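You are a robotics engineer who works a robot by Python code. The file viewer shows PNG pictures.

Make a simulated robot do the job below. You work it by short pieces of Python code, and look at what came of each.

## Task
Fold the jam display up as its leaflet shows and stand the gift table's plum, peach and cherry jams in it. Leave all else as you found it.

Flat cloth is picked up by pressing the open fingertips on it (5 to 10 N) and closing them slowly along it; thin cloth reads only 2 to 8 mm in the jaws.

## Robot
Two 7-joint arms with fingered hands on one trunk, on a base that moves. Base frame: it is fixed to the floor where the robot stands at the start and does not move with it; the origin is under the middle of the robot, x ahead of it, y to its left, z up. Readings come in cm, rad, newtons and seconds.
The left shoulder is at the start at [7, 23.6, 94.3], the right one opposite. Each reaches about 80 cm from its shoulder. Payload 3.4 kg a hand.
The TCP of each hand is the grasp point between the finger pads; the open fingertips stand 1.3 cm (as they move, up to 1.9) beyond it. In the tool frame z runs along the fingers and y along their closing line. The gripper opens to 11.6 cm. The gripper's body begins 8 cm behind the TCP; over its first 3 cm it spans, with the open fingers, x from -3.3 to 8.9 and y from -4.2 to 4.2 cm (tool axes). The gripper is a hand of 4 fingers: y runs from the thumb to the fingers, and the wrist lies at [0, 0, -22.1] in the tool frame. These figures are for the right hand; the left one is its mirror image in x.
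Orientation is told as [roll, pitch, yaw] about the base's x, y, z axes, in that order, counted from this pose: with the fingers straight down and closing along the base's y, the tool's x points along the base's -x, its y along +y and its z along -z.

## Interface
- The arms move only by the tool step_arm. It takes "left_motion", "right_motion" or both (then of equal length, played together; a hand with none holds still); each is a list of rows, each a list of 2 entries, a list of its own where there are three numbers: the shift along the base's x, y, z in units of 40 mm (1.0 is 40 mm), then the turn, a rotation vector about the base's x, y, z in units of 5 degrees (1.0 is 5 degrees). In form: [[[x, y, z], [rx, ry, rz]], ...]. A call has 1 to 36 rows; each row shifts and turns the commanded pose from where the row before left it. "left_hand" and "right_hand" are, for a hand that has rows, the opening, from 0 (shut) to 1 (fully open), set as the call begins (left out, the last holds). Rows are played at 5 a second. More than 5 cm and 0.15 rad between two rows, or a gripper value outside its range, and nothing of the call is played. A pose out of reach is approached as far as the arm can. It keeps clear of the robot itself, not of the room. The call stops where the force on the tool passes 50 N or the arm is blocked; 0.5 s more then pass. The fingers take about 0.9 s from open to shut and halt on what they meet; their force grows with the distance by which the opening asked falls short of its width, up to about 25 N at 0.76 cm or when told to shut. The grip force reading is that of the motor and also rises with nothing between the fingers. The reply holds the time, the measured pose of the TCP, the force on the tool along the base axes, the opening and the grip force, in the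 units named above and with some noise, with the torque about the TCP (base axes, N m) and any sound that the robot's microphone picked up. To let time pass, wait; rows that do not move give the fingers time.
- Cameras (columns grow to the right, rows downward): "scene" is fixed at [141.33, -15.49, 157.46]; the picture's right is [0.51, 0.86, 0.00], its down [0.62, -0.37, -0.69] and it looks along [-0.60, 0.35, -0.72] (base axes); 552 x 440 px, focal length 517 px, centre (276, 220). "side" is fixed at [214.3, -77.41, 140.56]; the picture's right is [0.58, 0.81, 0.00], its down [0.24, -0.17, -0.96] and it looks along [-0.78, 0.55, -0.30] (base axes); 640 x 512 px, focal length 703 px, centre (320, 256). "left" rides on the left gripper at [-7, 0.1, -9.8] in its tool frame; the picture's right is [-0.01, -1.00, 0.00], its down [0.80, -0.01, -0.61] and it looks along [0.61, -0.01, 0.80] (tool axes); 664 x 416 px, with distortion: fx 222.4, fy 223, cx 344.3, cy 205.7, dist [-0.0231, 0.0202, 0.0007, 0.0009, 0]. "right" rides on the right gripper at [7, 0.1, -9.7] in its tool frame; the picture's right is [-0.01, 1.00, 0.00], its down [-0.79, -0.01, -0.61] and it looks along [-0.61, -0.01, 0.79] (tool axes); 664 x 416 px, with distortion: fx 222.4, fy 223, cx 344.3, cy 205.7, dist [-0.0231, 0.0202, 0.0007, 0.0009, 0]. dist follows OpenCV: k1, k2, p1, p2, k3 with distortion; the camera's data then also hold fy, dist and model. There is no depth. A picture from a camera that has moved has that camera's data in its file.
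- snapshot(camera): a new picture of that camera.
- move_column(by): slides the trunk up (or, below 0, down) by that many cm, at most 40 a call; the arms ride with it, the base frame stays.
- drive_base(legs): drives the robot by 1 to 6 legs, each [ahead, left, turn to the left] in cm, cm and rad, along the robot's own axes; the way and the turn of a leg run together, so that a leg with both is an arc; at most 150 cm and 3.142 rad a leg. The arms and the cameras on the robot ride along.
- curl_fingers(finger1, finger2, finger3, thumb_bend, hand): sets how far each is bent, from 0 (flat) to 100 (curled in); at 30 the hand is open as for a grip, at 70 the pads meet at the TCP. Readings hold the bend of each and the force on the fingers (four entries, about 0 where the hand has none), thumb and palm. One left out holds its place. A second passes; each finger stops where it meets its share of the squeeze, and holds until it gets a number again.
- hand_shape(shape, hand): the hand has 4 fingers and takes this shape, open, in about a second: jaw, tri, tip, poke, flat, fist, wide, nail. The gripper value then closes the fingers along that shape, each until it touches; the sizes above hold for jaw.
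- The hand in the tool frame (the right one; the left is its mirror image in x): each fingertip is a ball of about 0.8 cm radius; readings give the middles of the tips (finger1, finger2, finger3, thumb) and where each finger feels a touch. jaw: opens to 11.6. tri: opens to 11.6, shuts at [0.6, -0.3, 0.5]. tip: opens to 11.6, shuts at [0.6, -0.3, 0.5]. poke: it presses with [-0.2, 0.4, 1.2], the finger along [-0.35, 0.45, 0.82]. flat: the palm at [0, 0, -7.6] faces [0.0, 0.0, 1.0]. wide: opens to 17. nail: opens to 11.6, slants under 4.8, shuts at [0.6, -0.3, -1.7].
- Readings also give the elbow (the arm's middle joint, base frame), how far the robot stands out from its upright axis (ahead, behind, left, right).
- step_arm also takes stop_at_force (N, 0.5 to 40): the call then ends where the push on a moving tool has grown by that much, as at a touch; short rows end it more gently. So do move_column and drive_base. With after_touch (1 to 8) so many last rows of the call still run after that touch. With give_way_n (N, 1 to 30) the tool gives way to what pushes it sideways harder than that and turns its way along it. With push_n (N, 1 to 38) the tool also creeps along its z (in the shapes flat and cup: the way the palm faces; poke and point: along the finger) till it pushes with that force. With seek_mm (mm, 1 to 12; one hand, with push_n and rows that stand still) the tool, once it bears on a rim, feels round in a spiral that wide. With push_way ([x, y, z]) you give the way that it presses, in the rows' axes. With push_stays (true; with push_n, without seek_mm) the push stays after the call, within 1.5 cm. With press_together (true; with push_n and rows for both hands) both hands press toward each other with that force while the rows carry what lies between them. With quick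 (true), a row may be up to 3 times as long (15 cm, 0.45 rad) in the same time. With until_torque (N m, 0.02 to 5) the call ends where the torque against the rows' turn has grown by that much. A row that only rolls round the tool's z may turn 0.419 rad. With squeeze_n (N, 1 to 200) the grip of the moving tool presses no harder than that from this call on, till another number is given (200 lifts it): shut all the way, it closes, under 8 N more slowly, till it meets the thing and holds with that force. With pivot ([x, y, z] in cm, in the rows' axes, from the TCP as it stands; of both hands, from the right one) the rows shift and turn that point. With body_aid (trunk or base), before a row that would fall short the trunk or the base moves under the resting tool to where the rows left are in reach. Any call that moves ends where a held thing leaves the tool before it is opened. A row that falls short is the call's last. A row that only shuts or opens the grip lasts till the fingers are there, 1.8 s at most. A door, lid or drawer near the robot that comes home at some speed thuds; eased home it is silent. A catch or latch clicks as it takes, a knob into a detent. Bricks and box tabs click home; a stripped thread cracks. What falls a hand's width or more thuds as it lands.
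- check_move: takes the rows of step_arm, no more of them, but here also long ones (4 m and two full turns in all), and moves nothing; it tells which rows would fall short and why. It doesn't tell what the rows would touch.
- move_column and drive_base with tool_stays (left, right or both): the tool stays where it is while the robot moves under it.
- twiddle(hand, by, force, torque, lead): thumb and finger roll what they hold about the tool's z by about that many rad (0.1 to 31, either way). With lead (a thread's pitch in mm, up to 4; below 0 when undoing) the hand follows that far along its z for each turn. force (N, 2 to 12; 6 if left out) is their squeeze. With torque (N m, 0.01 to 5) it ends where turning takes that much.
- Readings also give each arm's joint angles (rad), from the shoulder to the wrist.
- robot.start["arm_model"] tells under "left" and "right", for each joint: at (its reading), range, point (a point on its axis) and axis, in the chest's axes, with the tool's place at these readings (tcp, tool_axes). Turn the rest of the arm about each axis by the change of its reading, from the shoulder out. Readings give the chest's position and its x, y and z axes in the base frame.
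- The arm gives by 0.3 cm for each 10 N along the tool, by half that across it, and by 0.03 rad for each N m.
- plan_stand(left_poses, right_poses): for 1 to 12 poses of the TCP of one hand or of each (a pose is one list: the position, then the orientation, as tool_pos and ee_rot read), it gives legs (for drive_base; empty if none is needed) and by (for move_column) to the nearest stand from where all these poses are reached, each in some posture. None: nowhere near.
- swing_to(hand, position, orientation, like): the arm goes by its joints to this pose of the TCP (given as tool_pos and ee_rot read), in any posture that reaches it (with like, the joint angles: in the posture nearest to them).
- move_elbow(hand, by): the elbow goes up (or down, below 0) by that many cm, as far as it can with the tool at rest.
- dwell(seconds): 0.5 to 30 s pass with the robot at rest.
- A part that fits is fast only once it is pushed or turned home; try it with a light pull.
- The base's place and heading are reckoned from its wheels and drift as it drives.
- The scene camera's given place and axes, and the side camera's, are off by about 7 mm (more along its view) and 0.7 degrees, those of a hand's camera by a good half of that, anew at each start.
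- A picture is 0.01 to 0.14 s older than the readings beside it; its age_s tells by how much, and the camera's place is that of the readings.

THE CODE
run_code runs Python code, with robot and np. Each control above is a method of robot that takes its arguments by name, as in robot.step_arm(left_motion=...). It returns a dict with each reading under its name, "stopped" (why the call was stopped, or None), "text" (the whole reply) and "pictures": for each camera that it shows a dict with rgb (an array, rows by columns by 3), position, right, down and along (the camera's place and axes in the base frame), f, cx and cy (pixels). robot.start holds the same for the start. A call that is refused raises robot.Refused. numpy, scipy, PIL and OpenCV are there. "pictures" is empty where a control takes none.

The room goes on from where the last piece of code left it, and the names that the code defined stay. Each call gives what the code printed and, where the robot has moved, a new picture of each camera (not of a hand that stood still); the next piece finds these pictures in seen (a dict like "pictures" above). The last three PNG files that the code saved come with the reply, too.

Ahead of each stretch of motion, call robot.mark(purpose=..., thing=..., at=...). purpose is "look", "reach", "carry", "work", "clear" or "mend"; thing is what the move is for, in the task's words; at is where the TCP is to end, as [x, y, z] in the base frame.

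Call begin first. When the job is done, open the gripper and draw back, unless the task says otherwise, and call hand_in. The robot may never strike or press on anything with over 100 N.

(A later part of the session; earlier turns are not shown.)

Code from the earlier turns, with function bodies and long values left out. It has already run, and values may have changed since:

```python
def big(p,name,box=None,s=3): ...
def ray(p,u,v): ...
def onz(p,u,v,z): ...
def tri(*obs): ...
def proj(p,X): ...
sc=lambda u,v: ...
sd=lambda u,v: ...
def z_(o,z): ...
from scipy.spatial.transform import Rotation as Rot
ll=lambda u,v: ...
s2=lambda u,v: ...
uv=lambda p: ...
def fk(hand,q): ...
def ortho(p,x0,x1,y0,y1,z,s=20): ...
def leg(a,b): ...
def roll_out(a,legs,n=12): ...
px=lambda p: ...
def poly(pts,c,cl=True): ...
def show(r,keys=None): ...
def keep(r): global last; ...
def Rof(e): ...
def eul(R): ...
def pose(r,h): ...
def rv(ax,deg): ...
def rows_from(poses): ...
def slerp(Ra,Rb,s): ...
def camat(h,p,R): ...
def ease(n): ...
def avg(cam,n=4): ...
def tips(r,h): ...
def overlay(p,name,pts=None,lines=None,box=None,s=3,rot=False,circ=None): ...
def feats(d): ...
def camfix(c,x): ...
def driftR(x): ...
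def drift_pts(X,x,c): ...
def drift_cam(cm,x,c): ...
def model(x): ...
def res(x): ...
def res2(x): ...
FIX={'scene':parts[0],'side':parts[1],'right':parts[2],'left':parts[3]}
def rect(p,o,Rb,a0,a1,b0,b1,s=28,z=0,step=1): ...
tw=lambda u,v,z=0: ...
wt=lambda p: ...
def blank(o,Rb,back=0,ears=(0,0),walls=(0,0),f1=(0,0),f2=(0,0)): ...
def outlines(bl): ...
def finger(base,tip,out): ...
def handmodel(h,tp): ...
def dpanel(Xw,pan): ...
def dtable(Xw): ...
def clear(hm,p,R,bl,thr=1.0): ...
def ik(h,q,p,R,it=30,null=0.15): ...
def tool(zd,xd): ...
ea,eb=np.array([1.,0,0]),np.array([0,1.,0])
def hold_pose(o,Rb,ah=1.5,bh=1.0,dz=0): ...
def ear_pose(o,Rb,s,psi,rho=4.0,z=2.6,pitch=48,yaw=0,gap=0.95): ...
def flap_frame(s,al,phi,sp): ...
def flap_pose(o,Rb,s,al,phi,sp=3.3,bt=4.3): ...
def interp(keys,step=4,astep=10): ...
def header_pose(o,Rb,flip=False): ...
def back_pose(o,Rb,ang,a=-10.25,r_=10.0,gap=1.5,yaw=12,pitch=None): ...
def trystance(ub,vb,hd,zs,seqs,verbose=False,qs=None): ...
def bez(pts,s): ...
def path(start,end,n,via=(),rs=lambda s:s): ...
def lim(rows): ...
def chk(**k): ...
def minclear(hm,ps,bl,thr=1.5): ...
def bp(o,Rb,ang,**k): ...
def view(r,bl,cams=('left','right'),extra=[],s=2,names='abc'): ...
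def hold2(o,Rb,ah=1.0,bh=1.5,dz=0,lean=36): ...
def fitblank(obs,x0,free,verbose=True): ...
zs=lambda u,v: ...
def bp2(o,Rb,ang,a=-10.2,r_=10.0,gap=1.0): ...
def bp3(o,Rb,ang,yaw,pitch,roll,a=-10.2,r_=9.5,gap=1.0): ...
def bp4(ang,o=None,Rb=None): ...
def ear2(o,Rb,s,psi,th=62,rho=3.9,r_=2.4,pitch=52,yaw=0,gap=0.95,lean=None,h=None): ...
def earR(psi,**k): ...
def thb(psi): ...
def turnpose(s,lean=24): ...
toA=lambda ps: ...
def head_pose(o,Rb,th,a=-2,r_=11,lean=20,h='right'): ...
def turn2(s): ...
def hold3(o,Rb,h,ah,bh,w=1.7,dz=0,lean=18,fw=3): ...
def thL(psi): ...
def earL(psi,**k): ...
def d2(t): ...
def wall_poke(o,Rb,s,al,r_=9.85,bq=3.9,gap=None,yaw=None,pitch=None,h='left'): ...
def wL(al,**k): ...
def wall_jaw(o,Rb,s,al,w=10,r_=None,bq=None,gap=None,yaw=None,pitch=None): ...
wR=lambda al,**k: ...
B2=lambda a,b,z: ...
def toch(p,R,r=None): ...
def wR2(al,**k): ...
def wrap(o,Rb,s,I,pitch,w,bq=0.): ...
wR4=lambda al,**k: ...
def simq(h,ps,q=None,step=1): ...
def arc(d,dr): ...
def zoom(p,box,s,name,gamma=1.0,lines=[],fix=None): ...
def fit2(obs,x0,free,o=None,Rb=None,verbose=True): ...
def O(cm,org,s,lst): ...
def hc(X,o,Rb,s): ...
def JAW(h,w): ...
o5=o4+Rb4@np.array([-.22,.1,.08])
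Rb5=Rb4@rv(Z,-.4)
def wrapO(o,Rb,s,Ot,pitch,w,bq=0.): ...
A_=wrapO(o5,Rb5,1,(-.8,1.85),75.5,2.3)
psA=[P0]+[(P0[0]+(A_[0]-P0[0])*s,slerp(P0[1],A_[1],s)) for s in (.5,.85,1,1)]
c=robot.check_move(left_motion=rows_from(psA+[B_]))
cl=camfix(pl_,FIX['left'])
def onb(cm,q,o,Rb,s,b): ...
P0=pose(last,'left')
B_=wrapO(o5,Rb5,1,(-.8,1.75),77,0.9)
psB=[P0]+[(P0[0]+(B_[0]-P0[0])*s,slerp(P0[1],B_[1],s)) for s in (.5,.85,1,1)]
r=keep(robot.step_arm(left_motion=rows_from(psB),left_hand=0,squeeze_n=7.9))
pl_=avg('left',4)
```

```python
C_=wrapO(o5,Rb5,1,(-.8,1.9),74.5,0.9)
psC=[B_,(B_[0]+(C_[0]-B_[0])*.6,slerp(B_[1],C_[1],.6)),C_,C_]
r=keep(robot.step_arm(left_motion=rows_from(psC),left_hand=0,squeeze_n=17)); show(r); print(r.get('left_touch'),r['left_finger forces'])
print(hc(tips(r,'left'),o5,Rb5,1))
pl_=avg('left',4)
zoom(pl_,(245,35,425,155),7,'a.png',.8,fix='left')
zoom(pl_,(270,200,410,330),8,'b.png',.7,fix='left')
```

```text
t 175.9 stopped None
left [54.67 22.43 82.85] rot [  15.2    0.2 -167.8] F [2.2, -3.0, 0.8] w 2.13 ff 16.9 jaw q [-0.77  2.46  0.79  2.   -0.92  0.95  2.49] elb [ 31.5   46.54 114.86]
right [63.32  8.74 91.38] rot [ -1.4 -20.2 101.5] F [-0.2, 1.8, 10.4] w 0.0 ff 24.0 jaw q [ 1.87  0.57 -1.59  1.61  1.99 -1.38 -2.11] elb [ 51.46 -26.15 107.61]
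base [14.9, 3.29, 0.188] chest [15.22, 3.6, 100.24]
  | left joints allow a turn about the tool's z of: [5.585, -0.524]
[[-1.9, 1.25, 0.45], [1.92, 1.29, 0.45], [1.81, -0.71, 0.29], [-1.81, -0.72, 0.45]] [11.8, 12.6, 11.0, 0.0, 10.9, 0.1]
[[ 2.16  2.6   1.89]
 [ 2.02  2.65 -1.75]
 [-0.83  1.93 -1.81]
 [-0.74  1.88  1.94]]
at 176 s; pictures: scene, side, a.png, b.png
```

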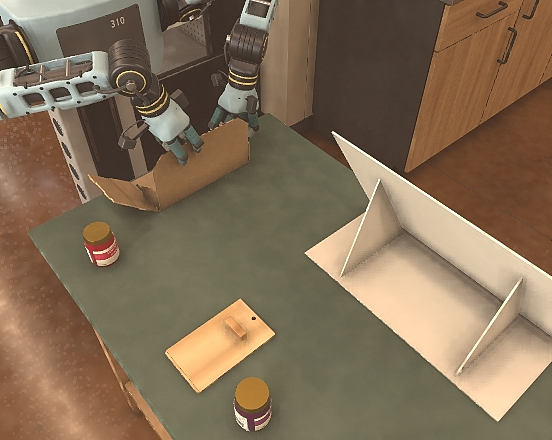

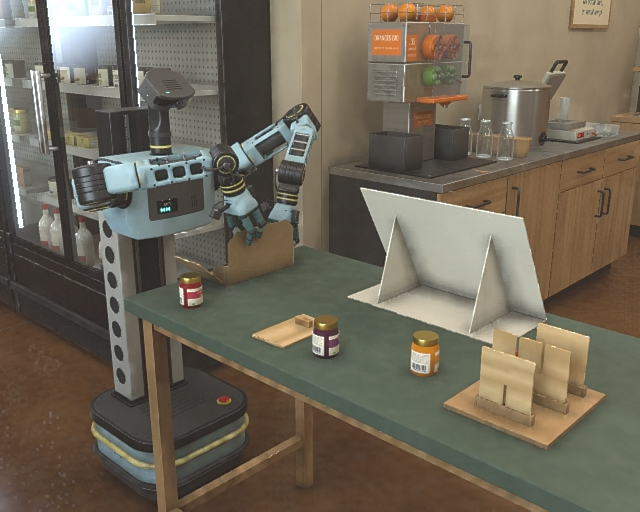

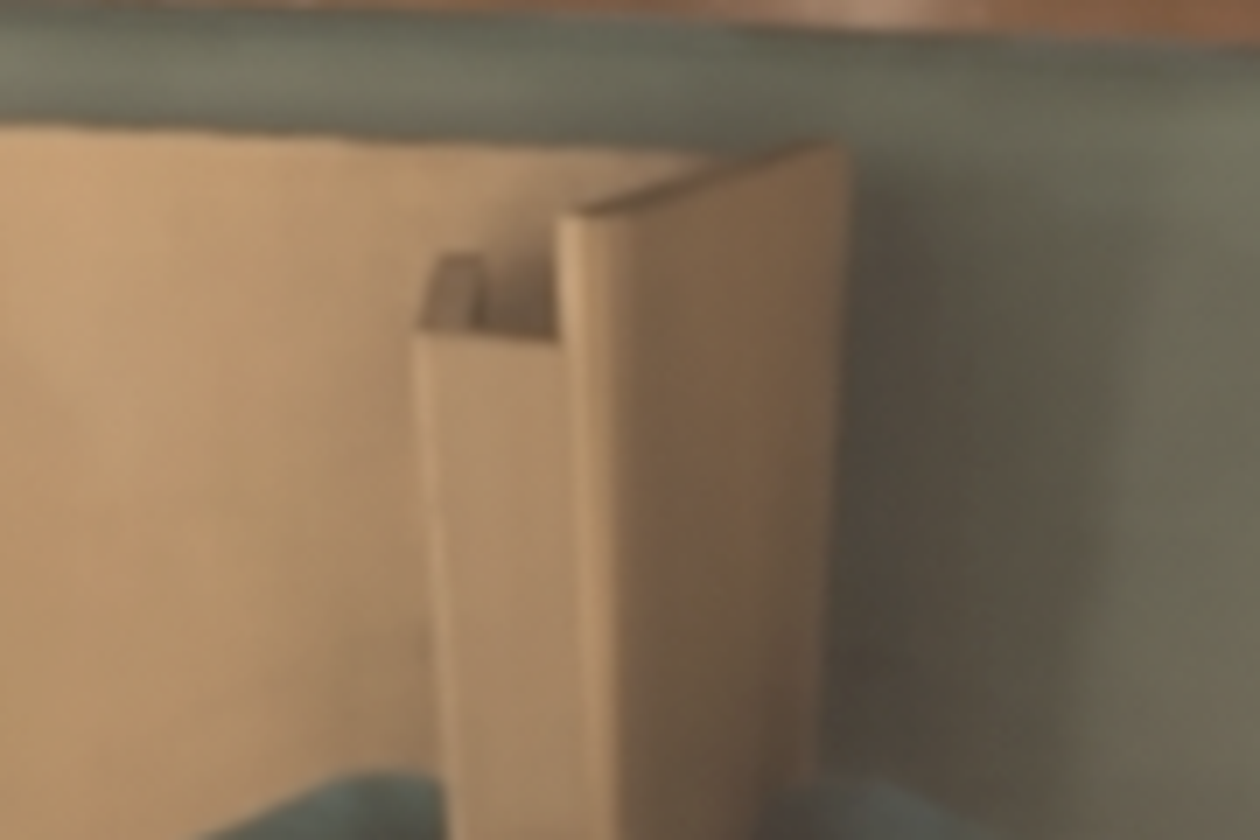

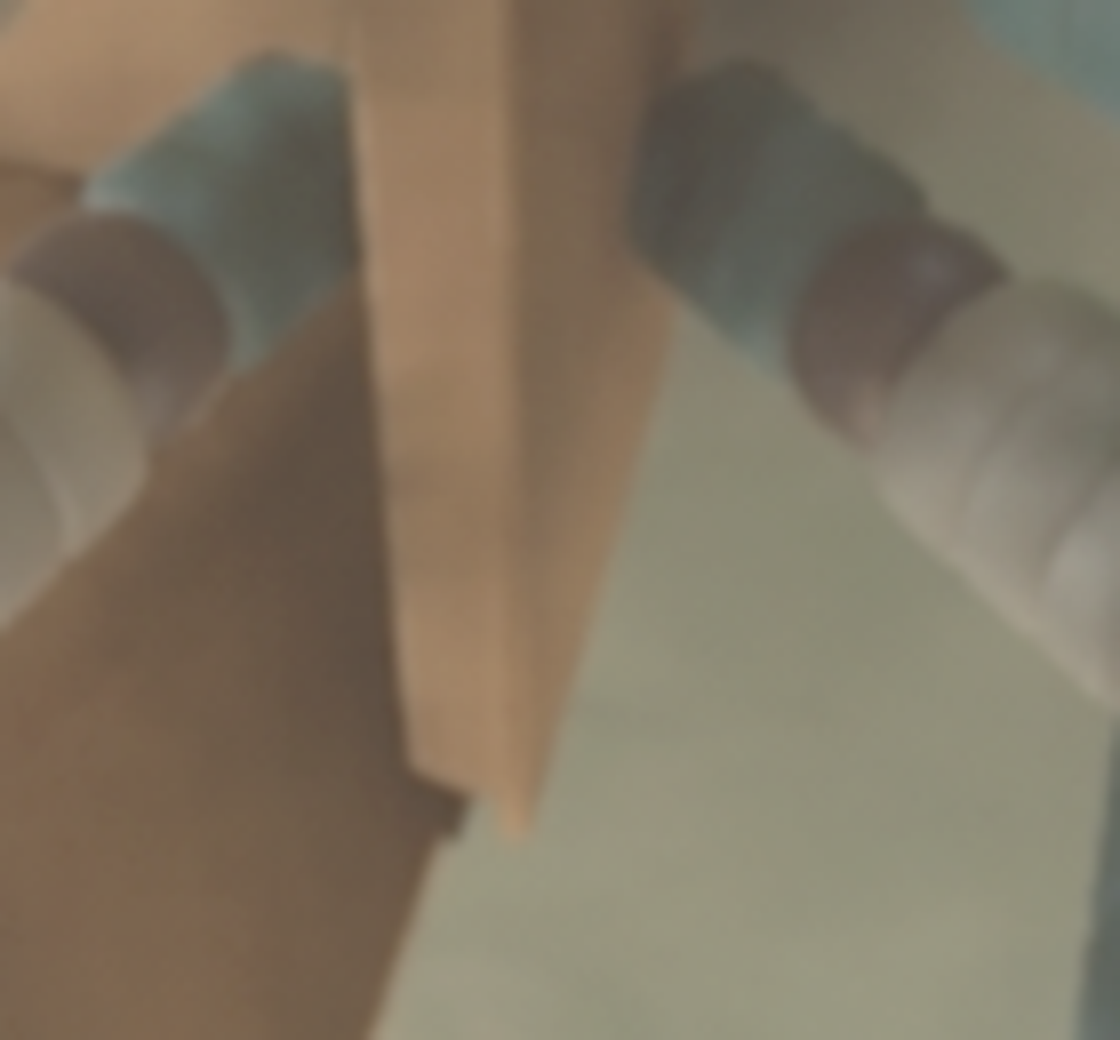

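```python
pl_=avg('left',8); cl=camfix(pl_,FIX['left'])
print(hc(np.array(cl['position']),o5,Rb5,1))
def onzz(cm,q,o,Rb,s,z):
    p0,d=ray(cm,*q); n=Rb[:,2]; t=(z-(p0-o)@n)/(d@n); return hc(p0+t*d,o,Rb,s)[0]
for nm,q,z in [('flap tip innerface',(440,255),0),('flap tip wallside',(482,255),0),('hinge front outer',(850,145),0),('base front edge',(400,140),0),('strip f2 corner',(418,330),5.3),('strip root',(555,340),5.45),('wall top in',(560,215),5.4),('wall top out',(630,215),5.4)]:
    print(nm,onzz(cl,np.array([245,35])+np.array(q)/7,o5,Rb5,1,z))
for nm,q,b in [('flap root rear',(412,765),-5.45),('strip root rear',(478,797),-5.45),('wall top rear',(530,835),-5.8),('wall top rear in',(500,835),-5.8)]:
    print(nm,onb(cl,np.array([270,200])+np.array(q)/8,o5,Rb5,1,b))
zoom(pl_,(285,45,385,125),12,'a.png',.7,fix='left')
zoom(pl_,(0,0,664,416),2,'b.png',.8,lines=outlines(blank(o5,Rb5,back=89,ears=(83,90),walls=(41,90),f1=(1.5,100),f2=(1.5,68))),fix='left')
pr_=avg('right',5); zoom(pr_,(330,150,450,300),7,'c.png',.8,fix='right')
```

```text
[[-2.17 11.41  6.53]]
flap tip innerface [2.77 0.   5.17]
flap tip wallside [2.46 0.   5.18]
hinge front outer [-0.03  0.    5.85]
base front edge [2.99 0.   5.82]
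strip f2 corner [0.59 5.3  5.55]
strip root [-0.01  5.45  5.56]
wall top in [-0.03  5.4   5.95]
wall top out [-0.29  5.4   5.95]
flap root rear [ 0.91  4.95 -5.45]
strip root rear [ 0.37  5.06 -5.45]
wall top rear [-0.01  5.05 -5.8 ]
wall top rear in [ 0.2   5.11 -5.8 ]
at 176 s; pictures: a.png, b.png, c.png
```

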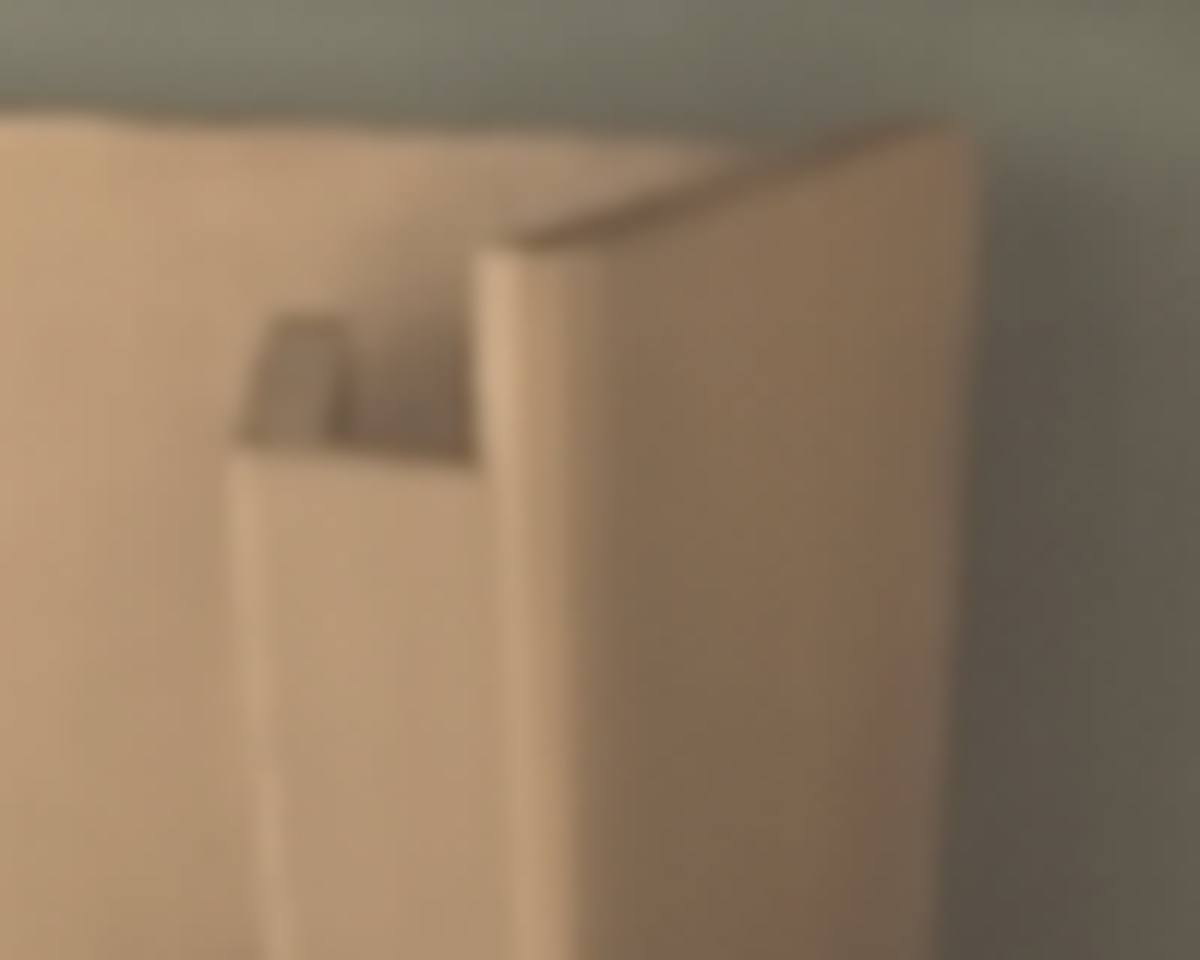

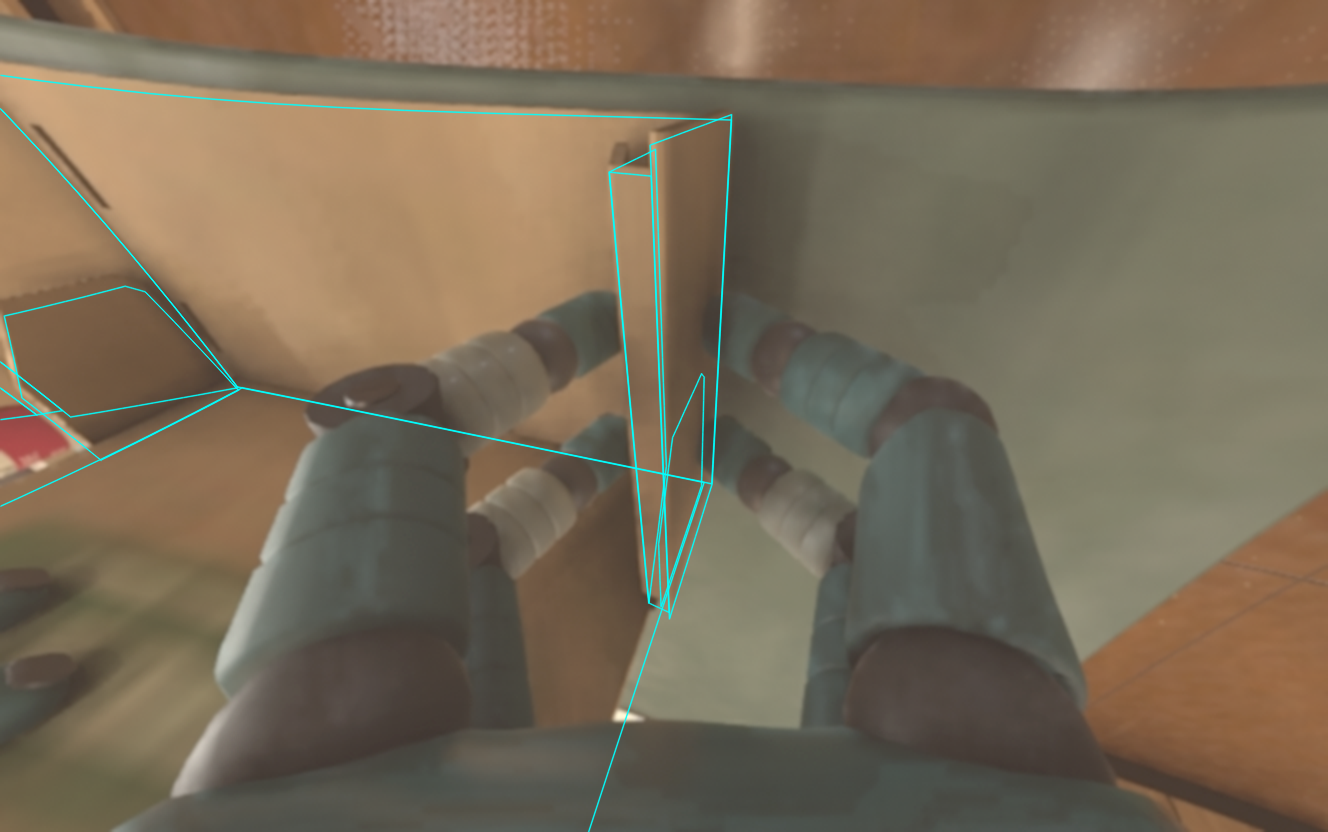

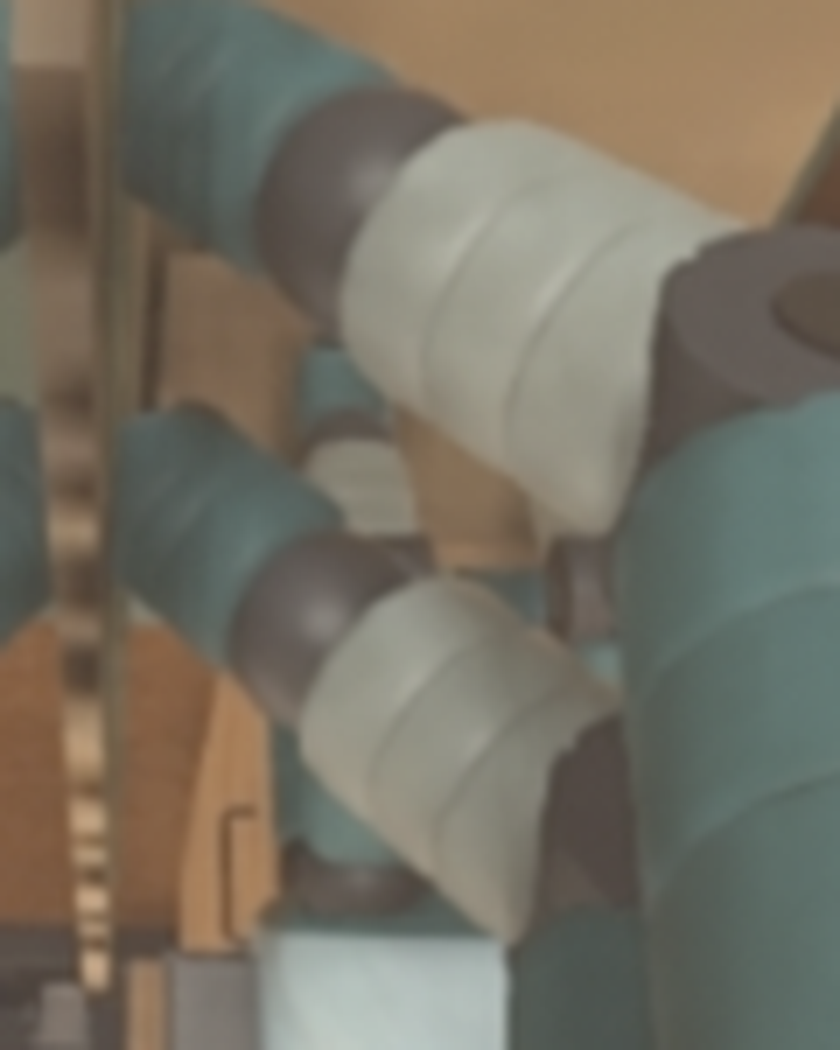

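```python
def leanout(P,o,Rb,s,deg):
    h=o+Rb@np.array([s*(11.85-.14),0,0]); Q=Rot.from_rotvec(Rb@eb*s*np.radians(deg)).as_matrix()
    return h+Q@(P[0]-h),Q@P[1]
psD=[C_]+[leanout(C_,o5,Rb5,1,t) for t in (3,7,11,14,14)]
print([hc(np.array(JAW('left',.9))@R.T+p,o5,Rb5,1)[[0,3]].tolist() for p,R in psD[-1:]],lim(rows_from(psD)))
robot.mark(purpose='work',thing='jam display left wall flap, tabs into slots',at=psD[-1][0].tolist())
r=keep(robot.step_arm(left_motion=rows_from(psD),left_hand=0,squeeze_n=10)); show(r); print(r.get('left_touch'),r['left_finger forces'])
print(hc(tips(r,'left'),o5,Rb5,1))
pl_=avg('left',4)
zoom(pl_,(245,35,425,155),7,'a.png',.8,fix='left')
zoom(pl_,(0,0,664,416),2,'b.png',.8,lines=outlines(blank(o5,Rb5,back=89,ears=(83,80),walls=(41,76),f1=(1.5,100),f2=(1.5,80))),fix='left')
```

```text
[[[0.94, 2.85, 1.9], [-1.23, 1.62, 1.9]]] (np.float64(0.19), np.float64(4.0))
t 177.5 stopped None
left [54.66 22.94 82.89] rot [  28.9    0.2 -167.5] F [4.5, -8.4, 1.2] w 2.0 ff 10.3 jaw q [-0.85  2.23  0.81  2.04 -0.88  0.87  2.33] elb [ 28.6   50.76 110.86]
right [63.27  8.78 91.37] rot [ -1.3 -20.3 101.4] F [-2.5, 7.2, 10.1] w 0.0 ff 23.7 jaw q [ 1.87  0.57 -1.59  1.6   1.99 -1.38 -2.1 ] elb [ 51.6  -26.36 107.59]
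base [14.9, 3.29, 0.188] chest [15.19, 3.49, 100.12]
  | left joints allow a turn about the tool's z of: [5.411, -1.047]
[[-1.84, 1.53, 0.3], [1.91, 1.57, 0.33], [1.8, -0.56, 0.47], [-1.82, -0.53, 0.46]] [8.3, 9.4, 4.6, 0.1, 5.6, 0.1]
[[ 1.77  3.1   1.94]
 [ 1.85  3.08 -1.89]
 [-1.04  1.87 -1.86]
 [-1.1   1.82  1.79]]
at 178 s; pictures: scene, left, side, a.png, b.png
```

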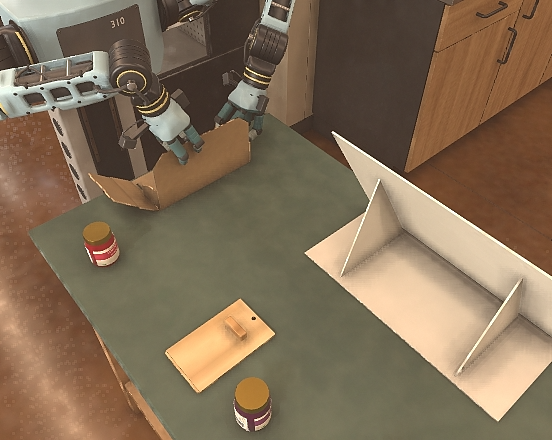

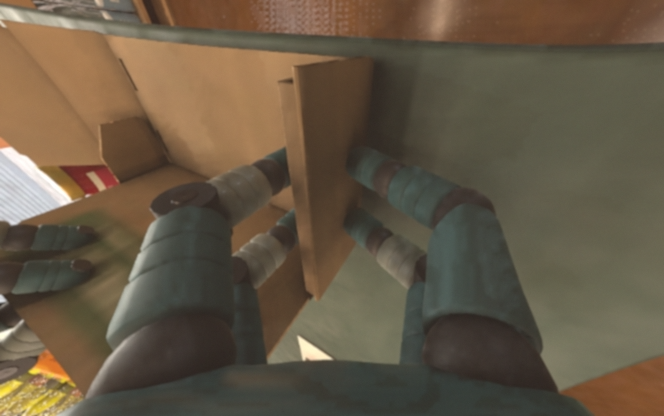

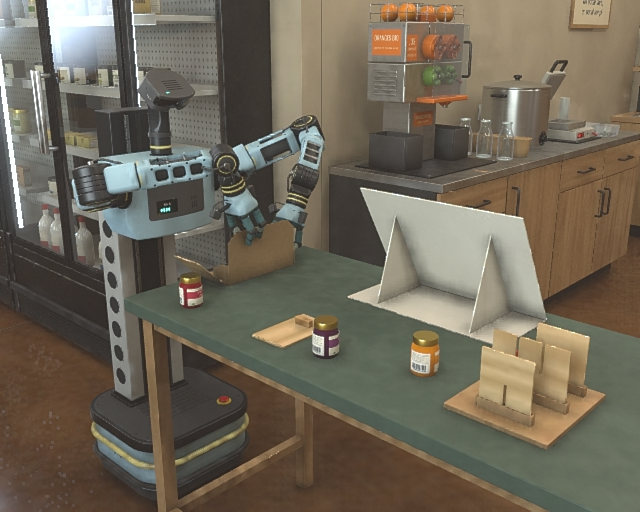

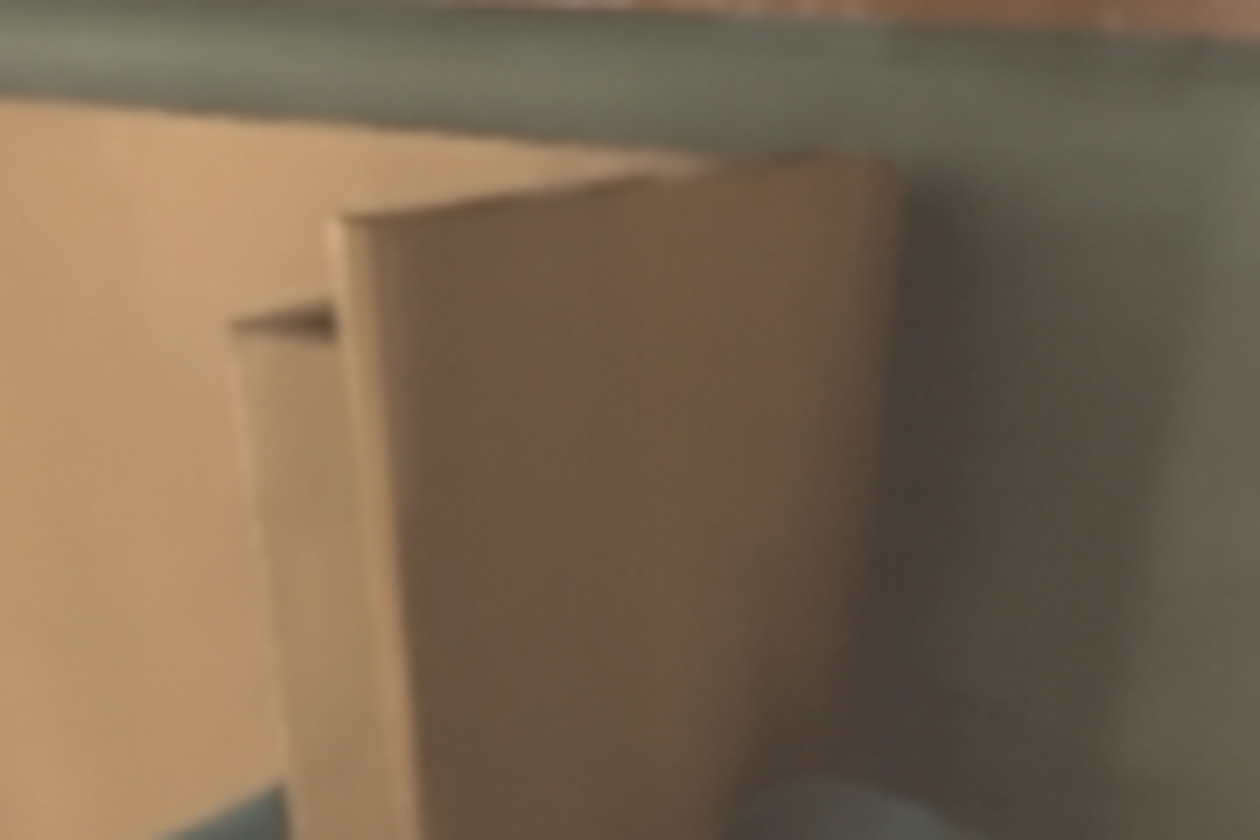

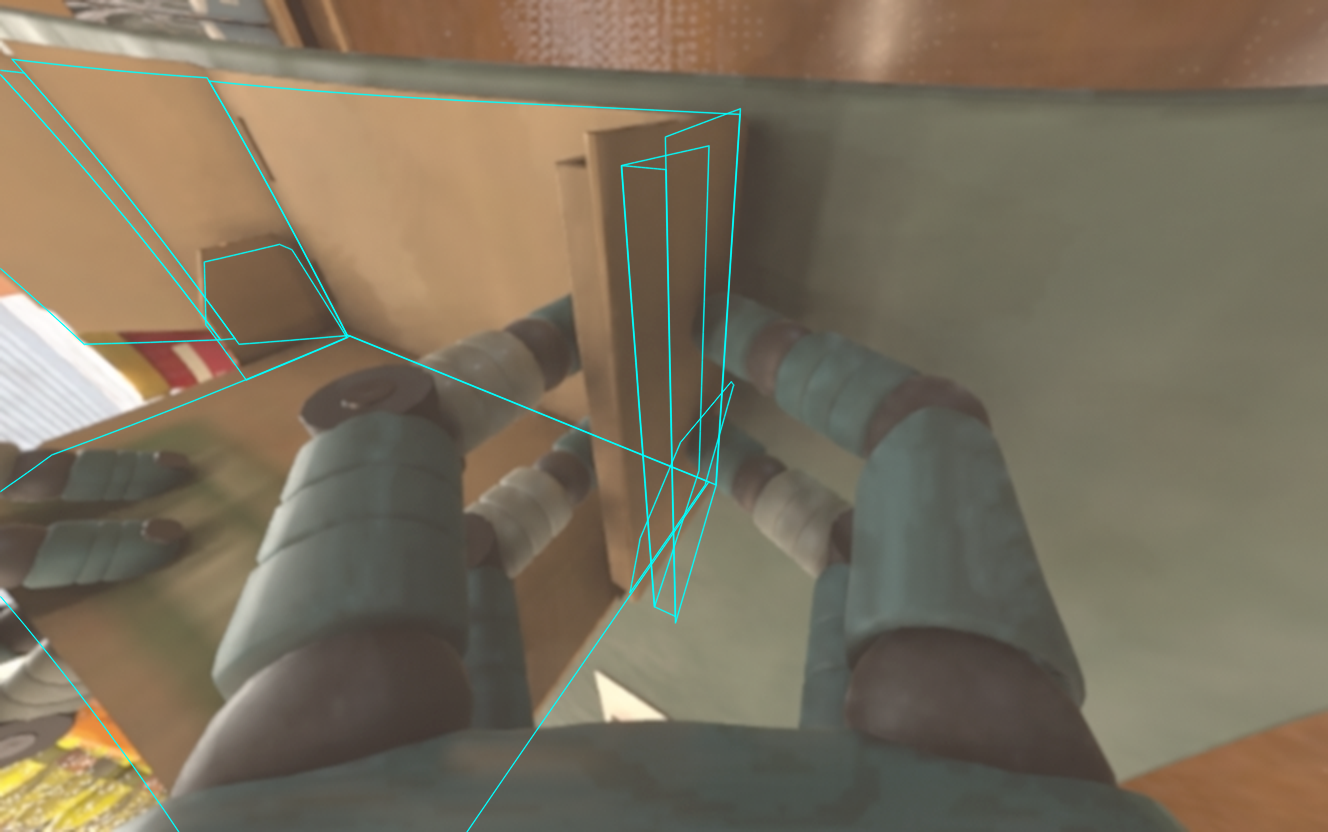

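```python
cl=camfix(pl_,FIX['left'])
for nm,q,z in [('hinge front outer',(900,160),-.15),('strip f2 corner',(232,328),4.9),('wall top in',(328,222),5.05),('wall top out',(385,222),5.05)]:
    print(nm,onzz(cl,np.array([245,35])+np.array(q)/7,o5,Rb5,1,z))
Dl=psD[-1]
for pt in (82,85,88,91):
    E_=wrapO(o5,Rb5,1,(-1.35,.95),pt,2.7)
    ps=path(Dl,E_,4,via=[])
    c=robot.check_move(left_motion=rows_from(ps)); print(pt,c['text'][:230].split('\n')[0], hc(np.array(JAW('left',2.7))@E_[1].T+E_[0],o5,Rb5,1)[[0,3]].tolist())
    q,e,el=ik('left',np.array(last['left_joint angles']),*toch(*E_),it=60); print('   ',np.round(q,2),round(e,2))
```

```text
hinge front outer [-0.11 -0.15  5.66]
strip f2 corner [0.8  4.9  5.31]
wall top in [0.08 5.05 5.75]
wall top out [-0.2   5.05  5.76]
82 every row is in reach [[2.91, 1.55, 1.9], [-1.35, 0.95, 1.9]]
    [-0.88  2.52  0.91  1.95 -1.04  1.08  2.62] 0.0
85 every row is in reach [[2.93, 1.32, 1.9], [-1.35, 0.95, 1.9]]
    [-0.91  2.55  0.94  1.94 -1.07  1.13  2.66] 0.0
88 every row is in reach [[2.95, 1.1, 1.9], [-1.35, 0.95, 1.9]]
    [-0.94  2.57  0.98  1.92 -1.11  1.19  2.7 ] 0.14
91 every row is in reach [[2.95, 0.87, 1.9], [-1.35, 0.95, 1.9]]
    [-1.    2.57  1.05  1.9  -1.17  1.27  2.75] 0.75
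at 178 s; pictures: scene, side
```

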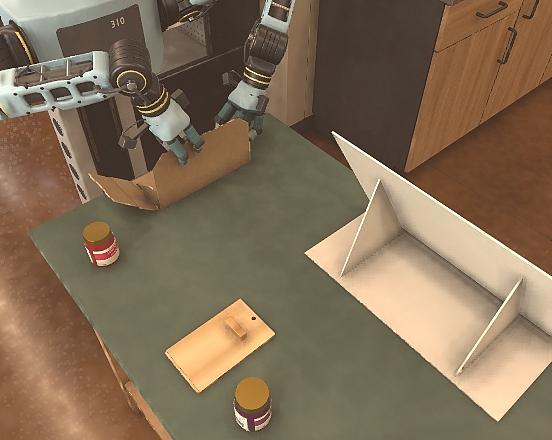

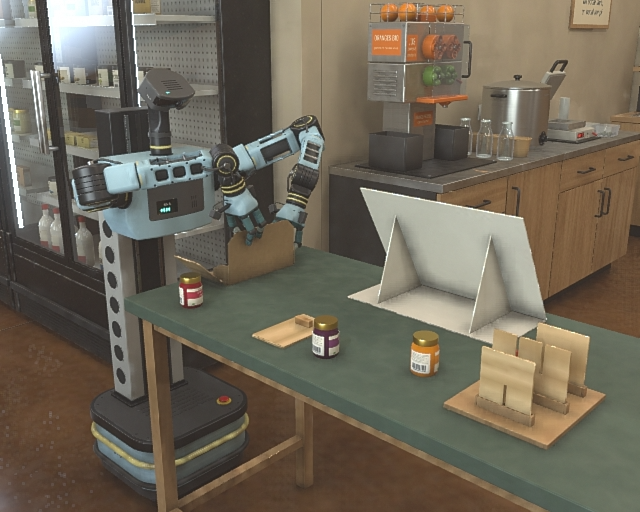

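```python
E_=wrapO(o5,Rb5,1,(-1.35,.95),86,2.7)
ps=path(Dl,E_,5,via=[Dl[0]+Rb5@np.array([-.75,0,-.3])])
for p,R in ps: print(hc(np.array(JAW('left',2.7))@R.T+p,o5,Rb5,1)[[0,3],:2].tolist())
robot.mark(purpose='work',thing='jam display left wall flap, tabs into slots',at=E_[0].tolist())
r=keep(robot.step_arm(left_motion=rows_from(ps),left_hand=2.7/11.6)); show(r); print(r.get('left_touch'),r['left_finger forces'])
print(hc(tips(r,'left'),o5,Rb5,1))
pl_=avg('left',4)
zoom(pl_,(245,35,425,155),7,'a.png',.8,fix='left')
zoom(pl_,(0,0,664,416),2,'b.png',.8,lines=outlines(blank(o5,Rb5,back=89,ears=(83,90),walls=(41,90),f1=(1.5,100),f2=(1.5,58))),fix='left')
```

```text
[[1.73, 3.29], [-2.02, 1.17]]
[[1.99, 3.04], [-1.89, 1.19]]
[[2.32, 2.64], [-1.72, 1.17]]
[[2.62, 2.13], [-1.56, 1.12]]
[[2.83, 1.62], [-1.43, 1.03]]
[[2.94, 1.25], [-1.35, 0.95]]
t 179.2 stopped None
left [54.83 22.06 82.04] rot [   3.8    0.1 -167.8] F [-1.7, 2.4, 3.3] w 2.79 ff 0.1 jaw q [-0.9   2.56  0.94  1.94 -1.08  1.14  2.68] elb [ 34.64  44.3  114.  ]
right [63.26  8.85 91.32] rot [ -1.3 -20.1 101.2] F [-0.4, 1.7, 10.8] w 0.0 ff 24.1 jaw q [ 1.87  0.57 -1.59  1.6   1.99 -1.39 -2.11] elb [ 51.72 -26.24 107.34]
base [14.9, 3.3, 0.188] chest [15.0, 3.57, 100.15]
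  | left joints allow a turn about the tool's z of: [5.76, -0.175]
[[-1.78, 1.8, 0.6], [1.91, 1.84, 0.8], [1.81, -0.9, 0.27], [-1.89, -0.86, 0.35]] [0.8, 0.8, 1.9, 0.0, 2.4, 0.0]
[[ 3.1   1.37  1.88]
 [ 3.22  1.37 -1.88]
 [-0.83  1.39 -1.92]
 [-0.88  1.21  1.76]]
at 179 s; pictures: scene, left, side, a.png, b.png
```

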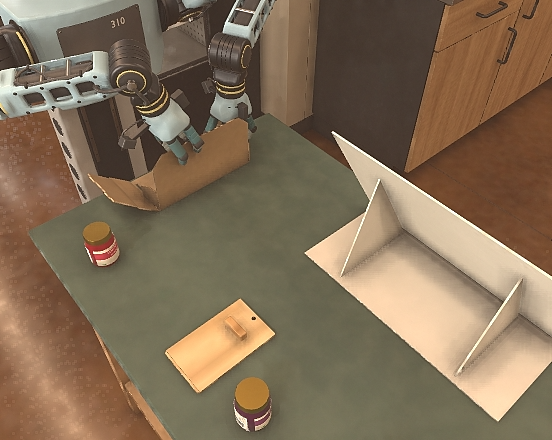

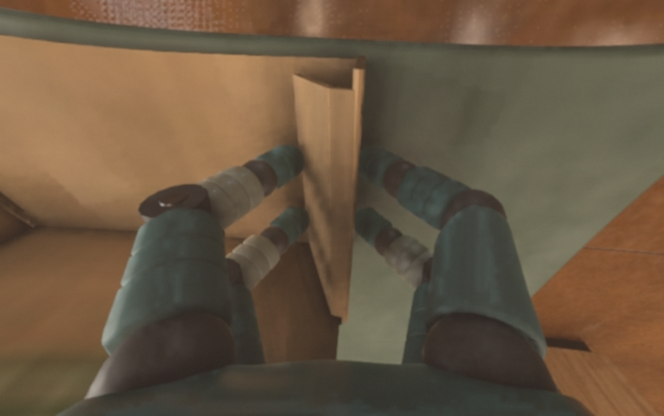

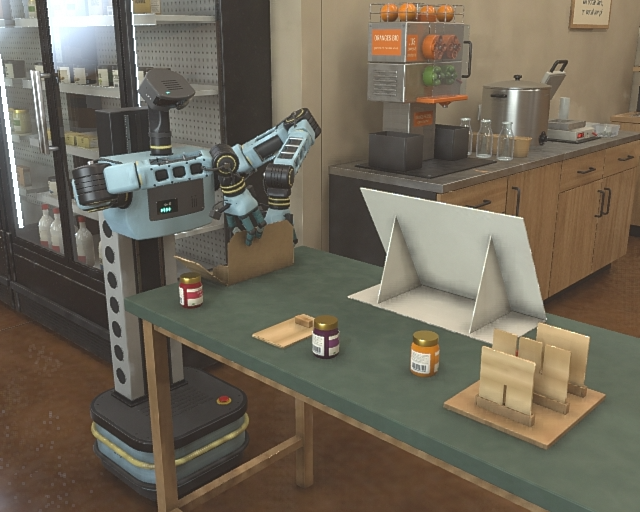

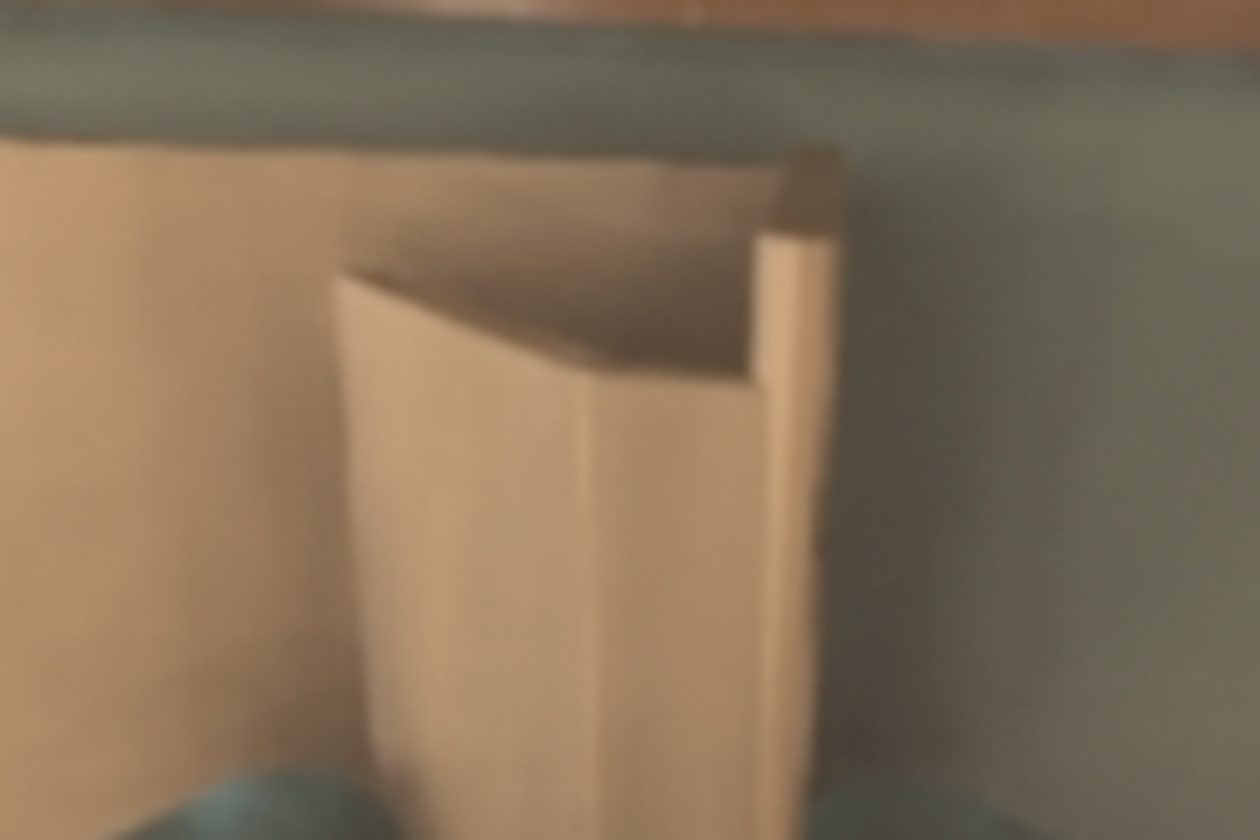

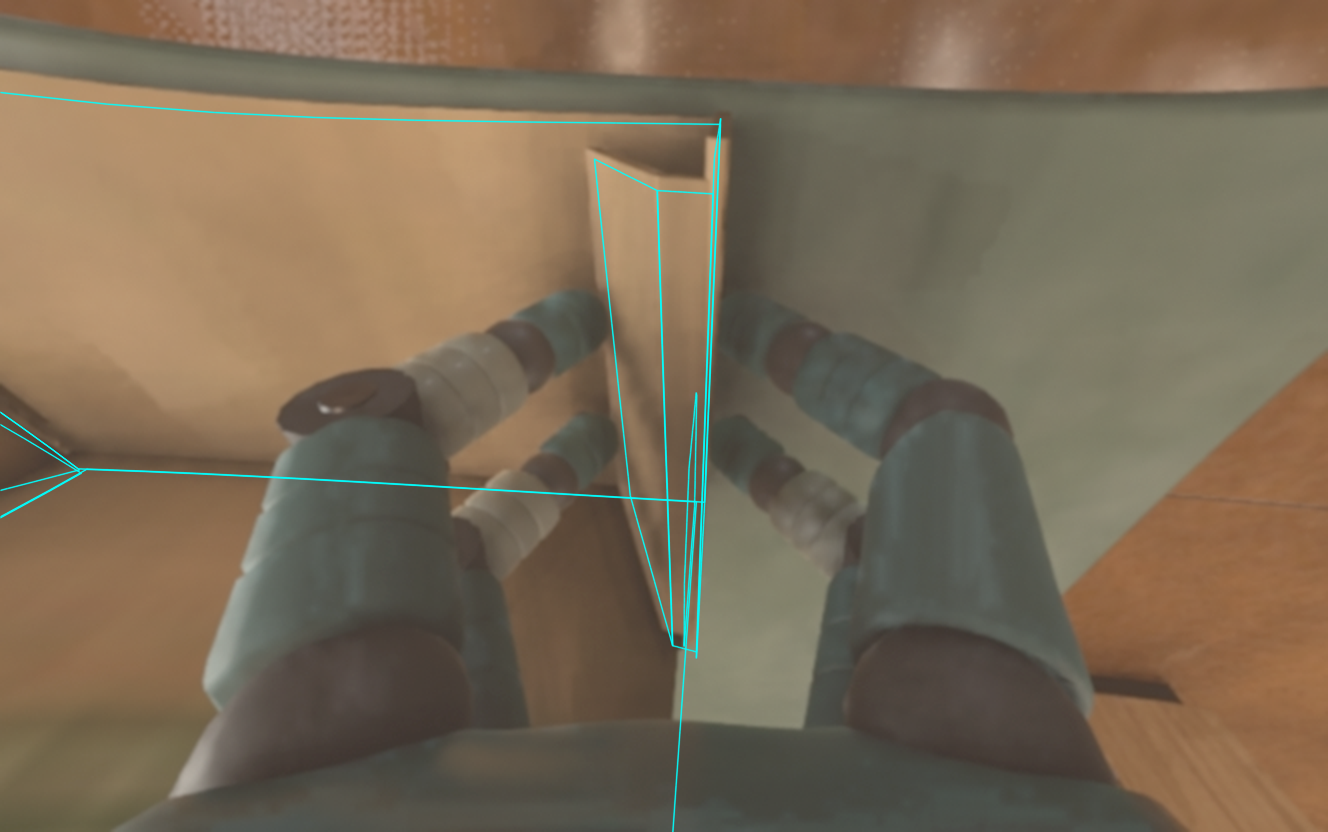

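```python
F1=wrapO(o5,Rb5,1,(-.95,1.0),85,1.3); F2=wrapO(o5,Rb5,1,(-.95,1.05),82,1.0); F3=wrapO(o5,Rb5,1,(-.95,1.05),79,0.95)
ps=[E_,F1,F2,F3,F3]
print(hc(np.array([p for p,R in ps]),o5,Rb5,1).tolist())
robot.mark(purpose='work',thing='jam display left wall flap, tabs into slots',at=F3[0].tolist())
r=keep(robot.step_arm(left_motion=rows_from(ps),left_hand=0,squeeze_n=20)); show(r); print(r.get('left_touch'),r['left_finger forces'])
print(hc(tips(r,'left'),o5,Rb5,1))
pl_=avg('left',4)
zoom(pl_,(245,35,425,155),7,'a.png',.8,fix='left')
zoom(pl_,(0,0,664,416),2,'b.png',.8,lines=outlines(blank(o5,Rb5,back=89,ears=(83,90),walls=(41,90),f1=(1.5,90),f2=(1.5,90))),fix='left')
```

```text
[[0.76, 1.57, -0.0], [0.45, 1.59, -0.0], [0.27, 1.7, 0.0], [0.21, 1.75, 0.0], [0.21, 1.75, 0.0]]
t 180.6 stopped None
left [54.79 22.43 81.94] rot [  10.7   -0.1 -167.5] F [-2.3, 1.9, -5.3] w 1.91 ff 19.6 jaw q [-0.91  2.44  0.93  1.99 -1.07  1.07  2.62] elb [ 32.97  46.91 112.55]
right [63.41  8.77 91.24] rot [ -1.3 -20.1 101.4] F [2.2, -2.5, 10.6] w 0.0 ff 24.0 jaw q [ 1.87  0.57 -1.59  1.6   1.99 -1.39 -2.11] elb [ 51.59 -26.43 107.54]
base [14.9, 3.29, 0.188] chest [15.34, 3.61, 100.14]
  | left joints allow a turn about the tool's z of: [5.585, -0.349]
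[[-1.74, 0.71, 0.0], [1.89, 0.67, 0.05], [1.75, -0.28, 0.28], [-1.82, -0.33, 0.14]] [9.6, 9.3, 11.6, 0.0, 9.7, 0.1]
[[ 1.57  1.59  1.88]
 [ 1.64  1.5  -1.92]
 [-0.55  1.23 -1.86]
 [-0.47  1.47  1.87]]
at 181 s; pictures: scene, left, side, a.png, b.png
```

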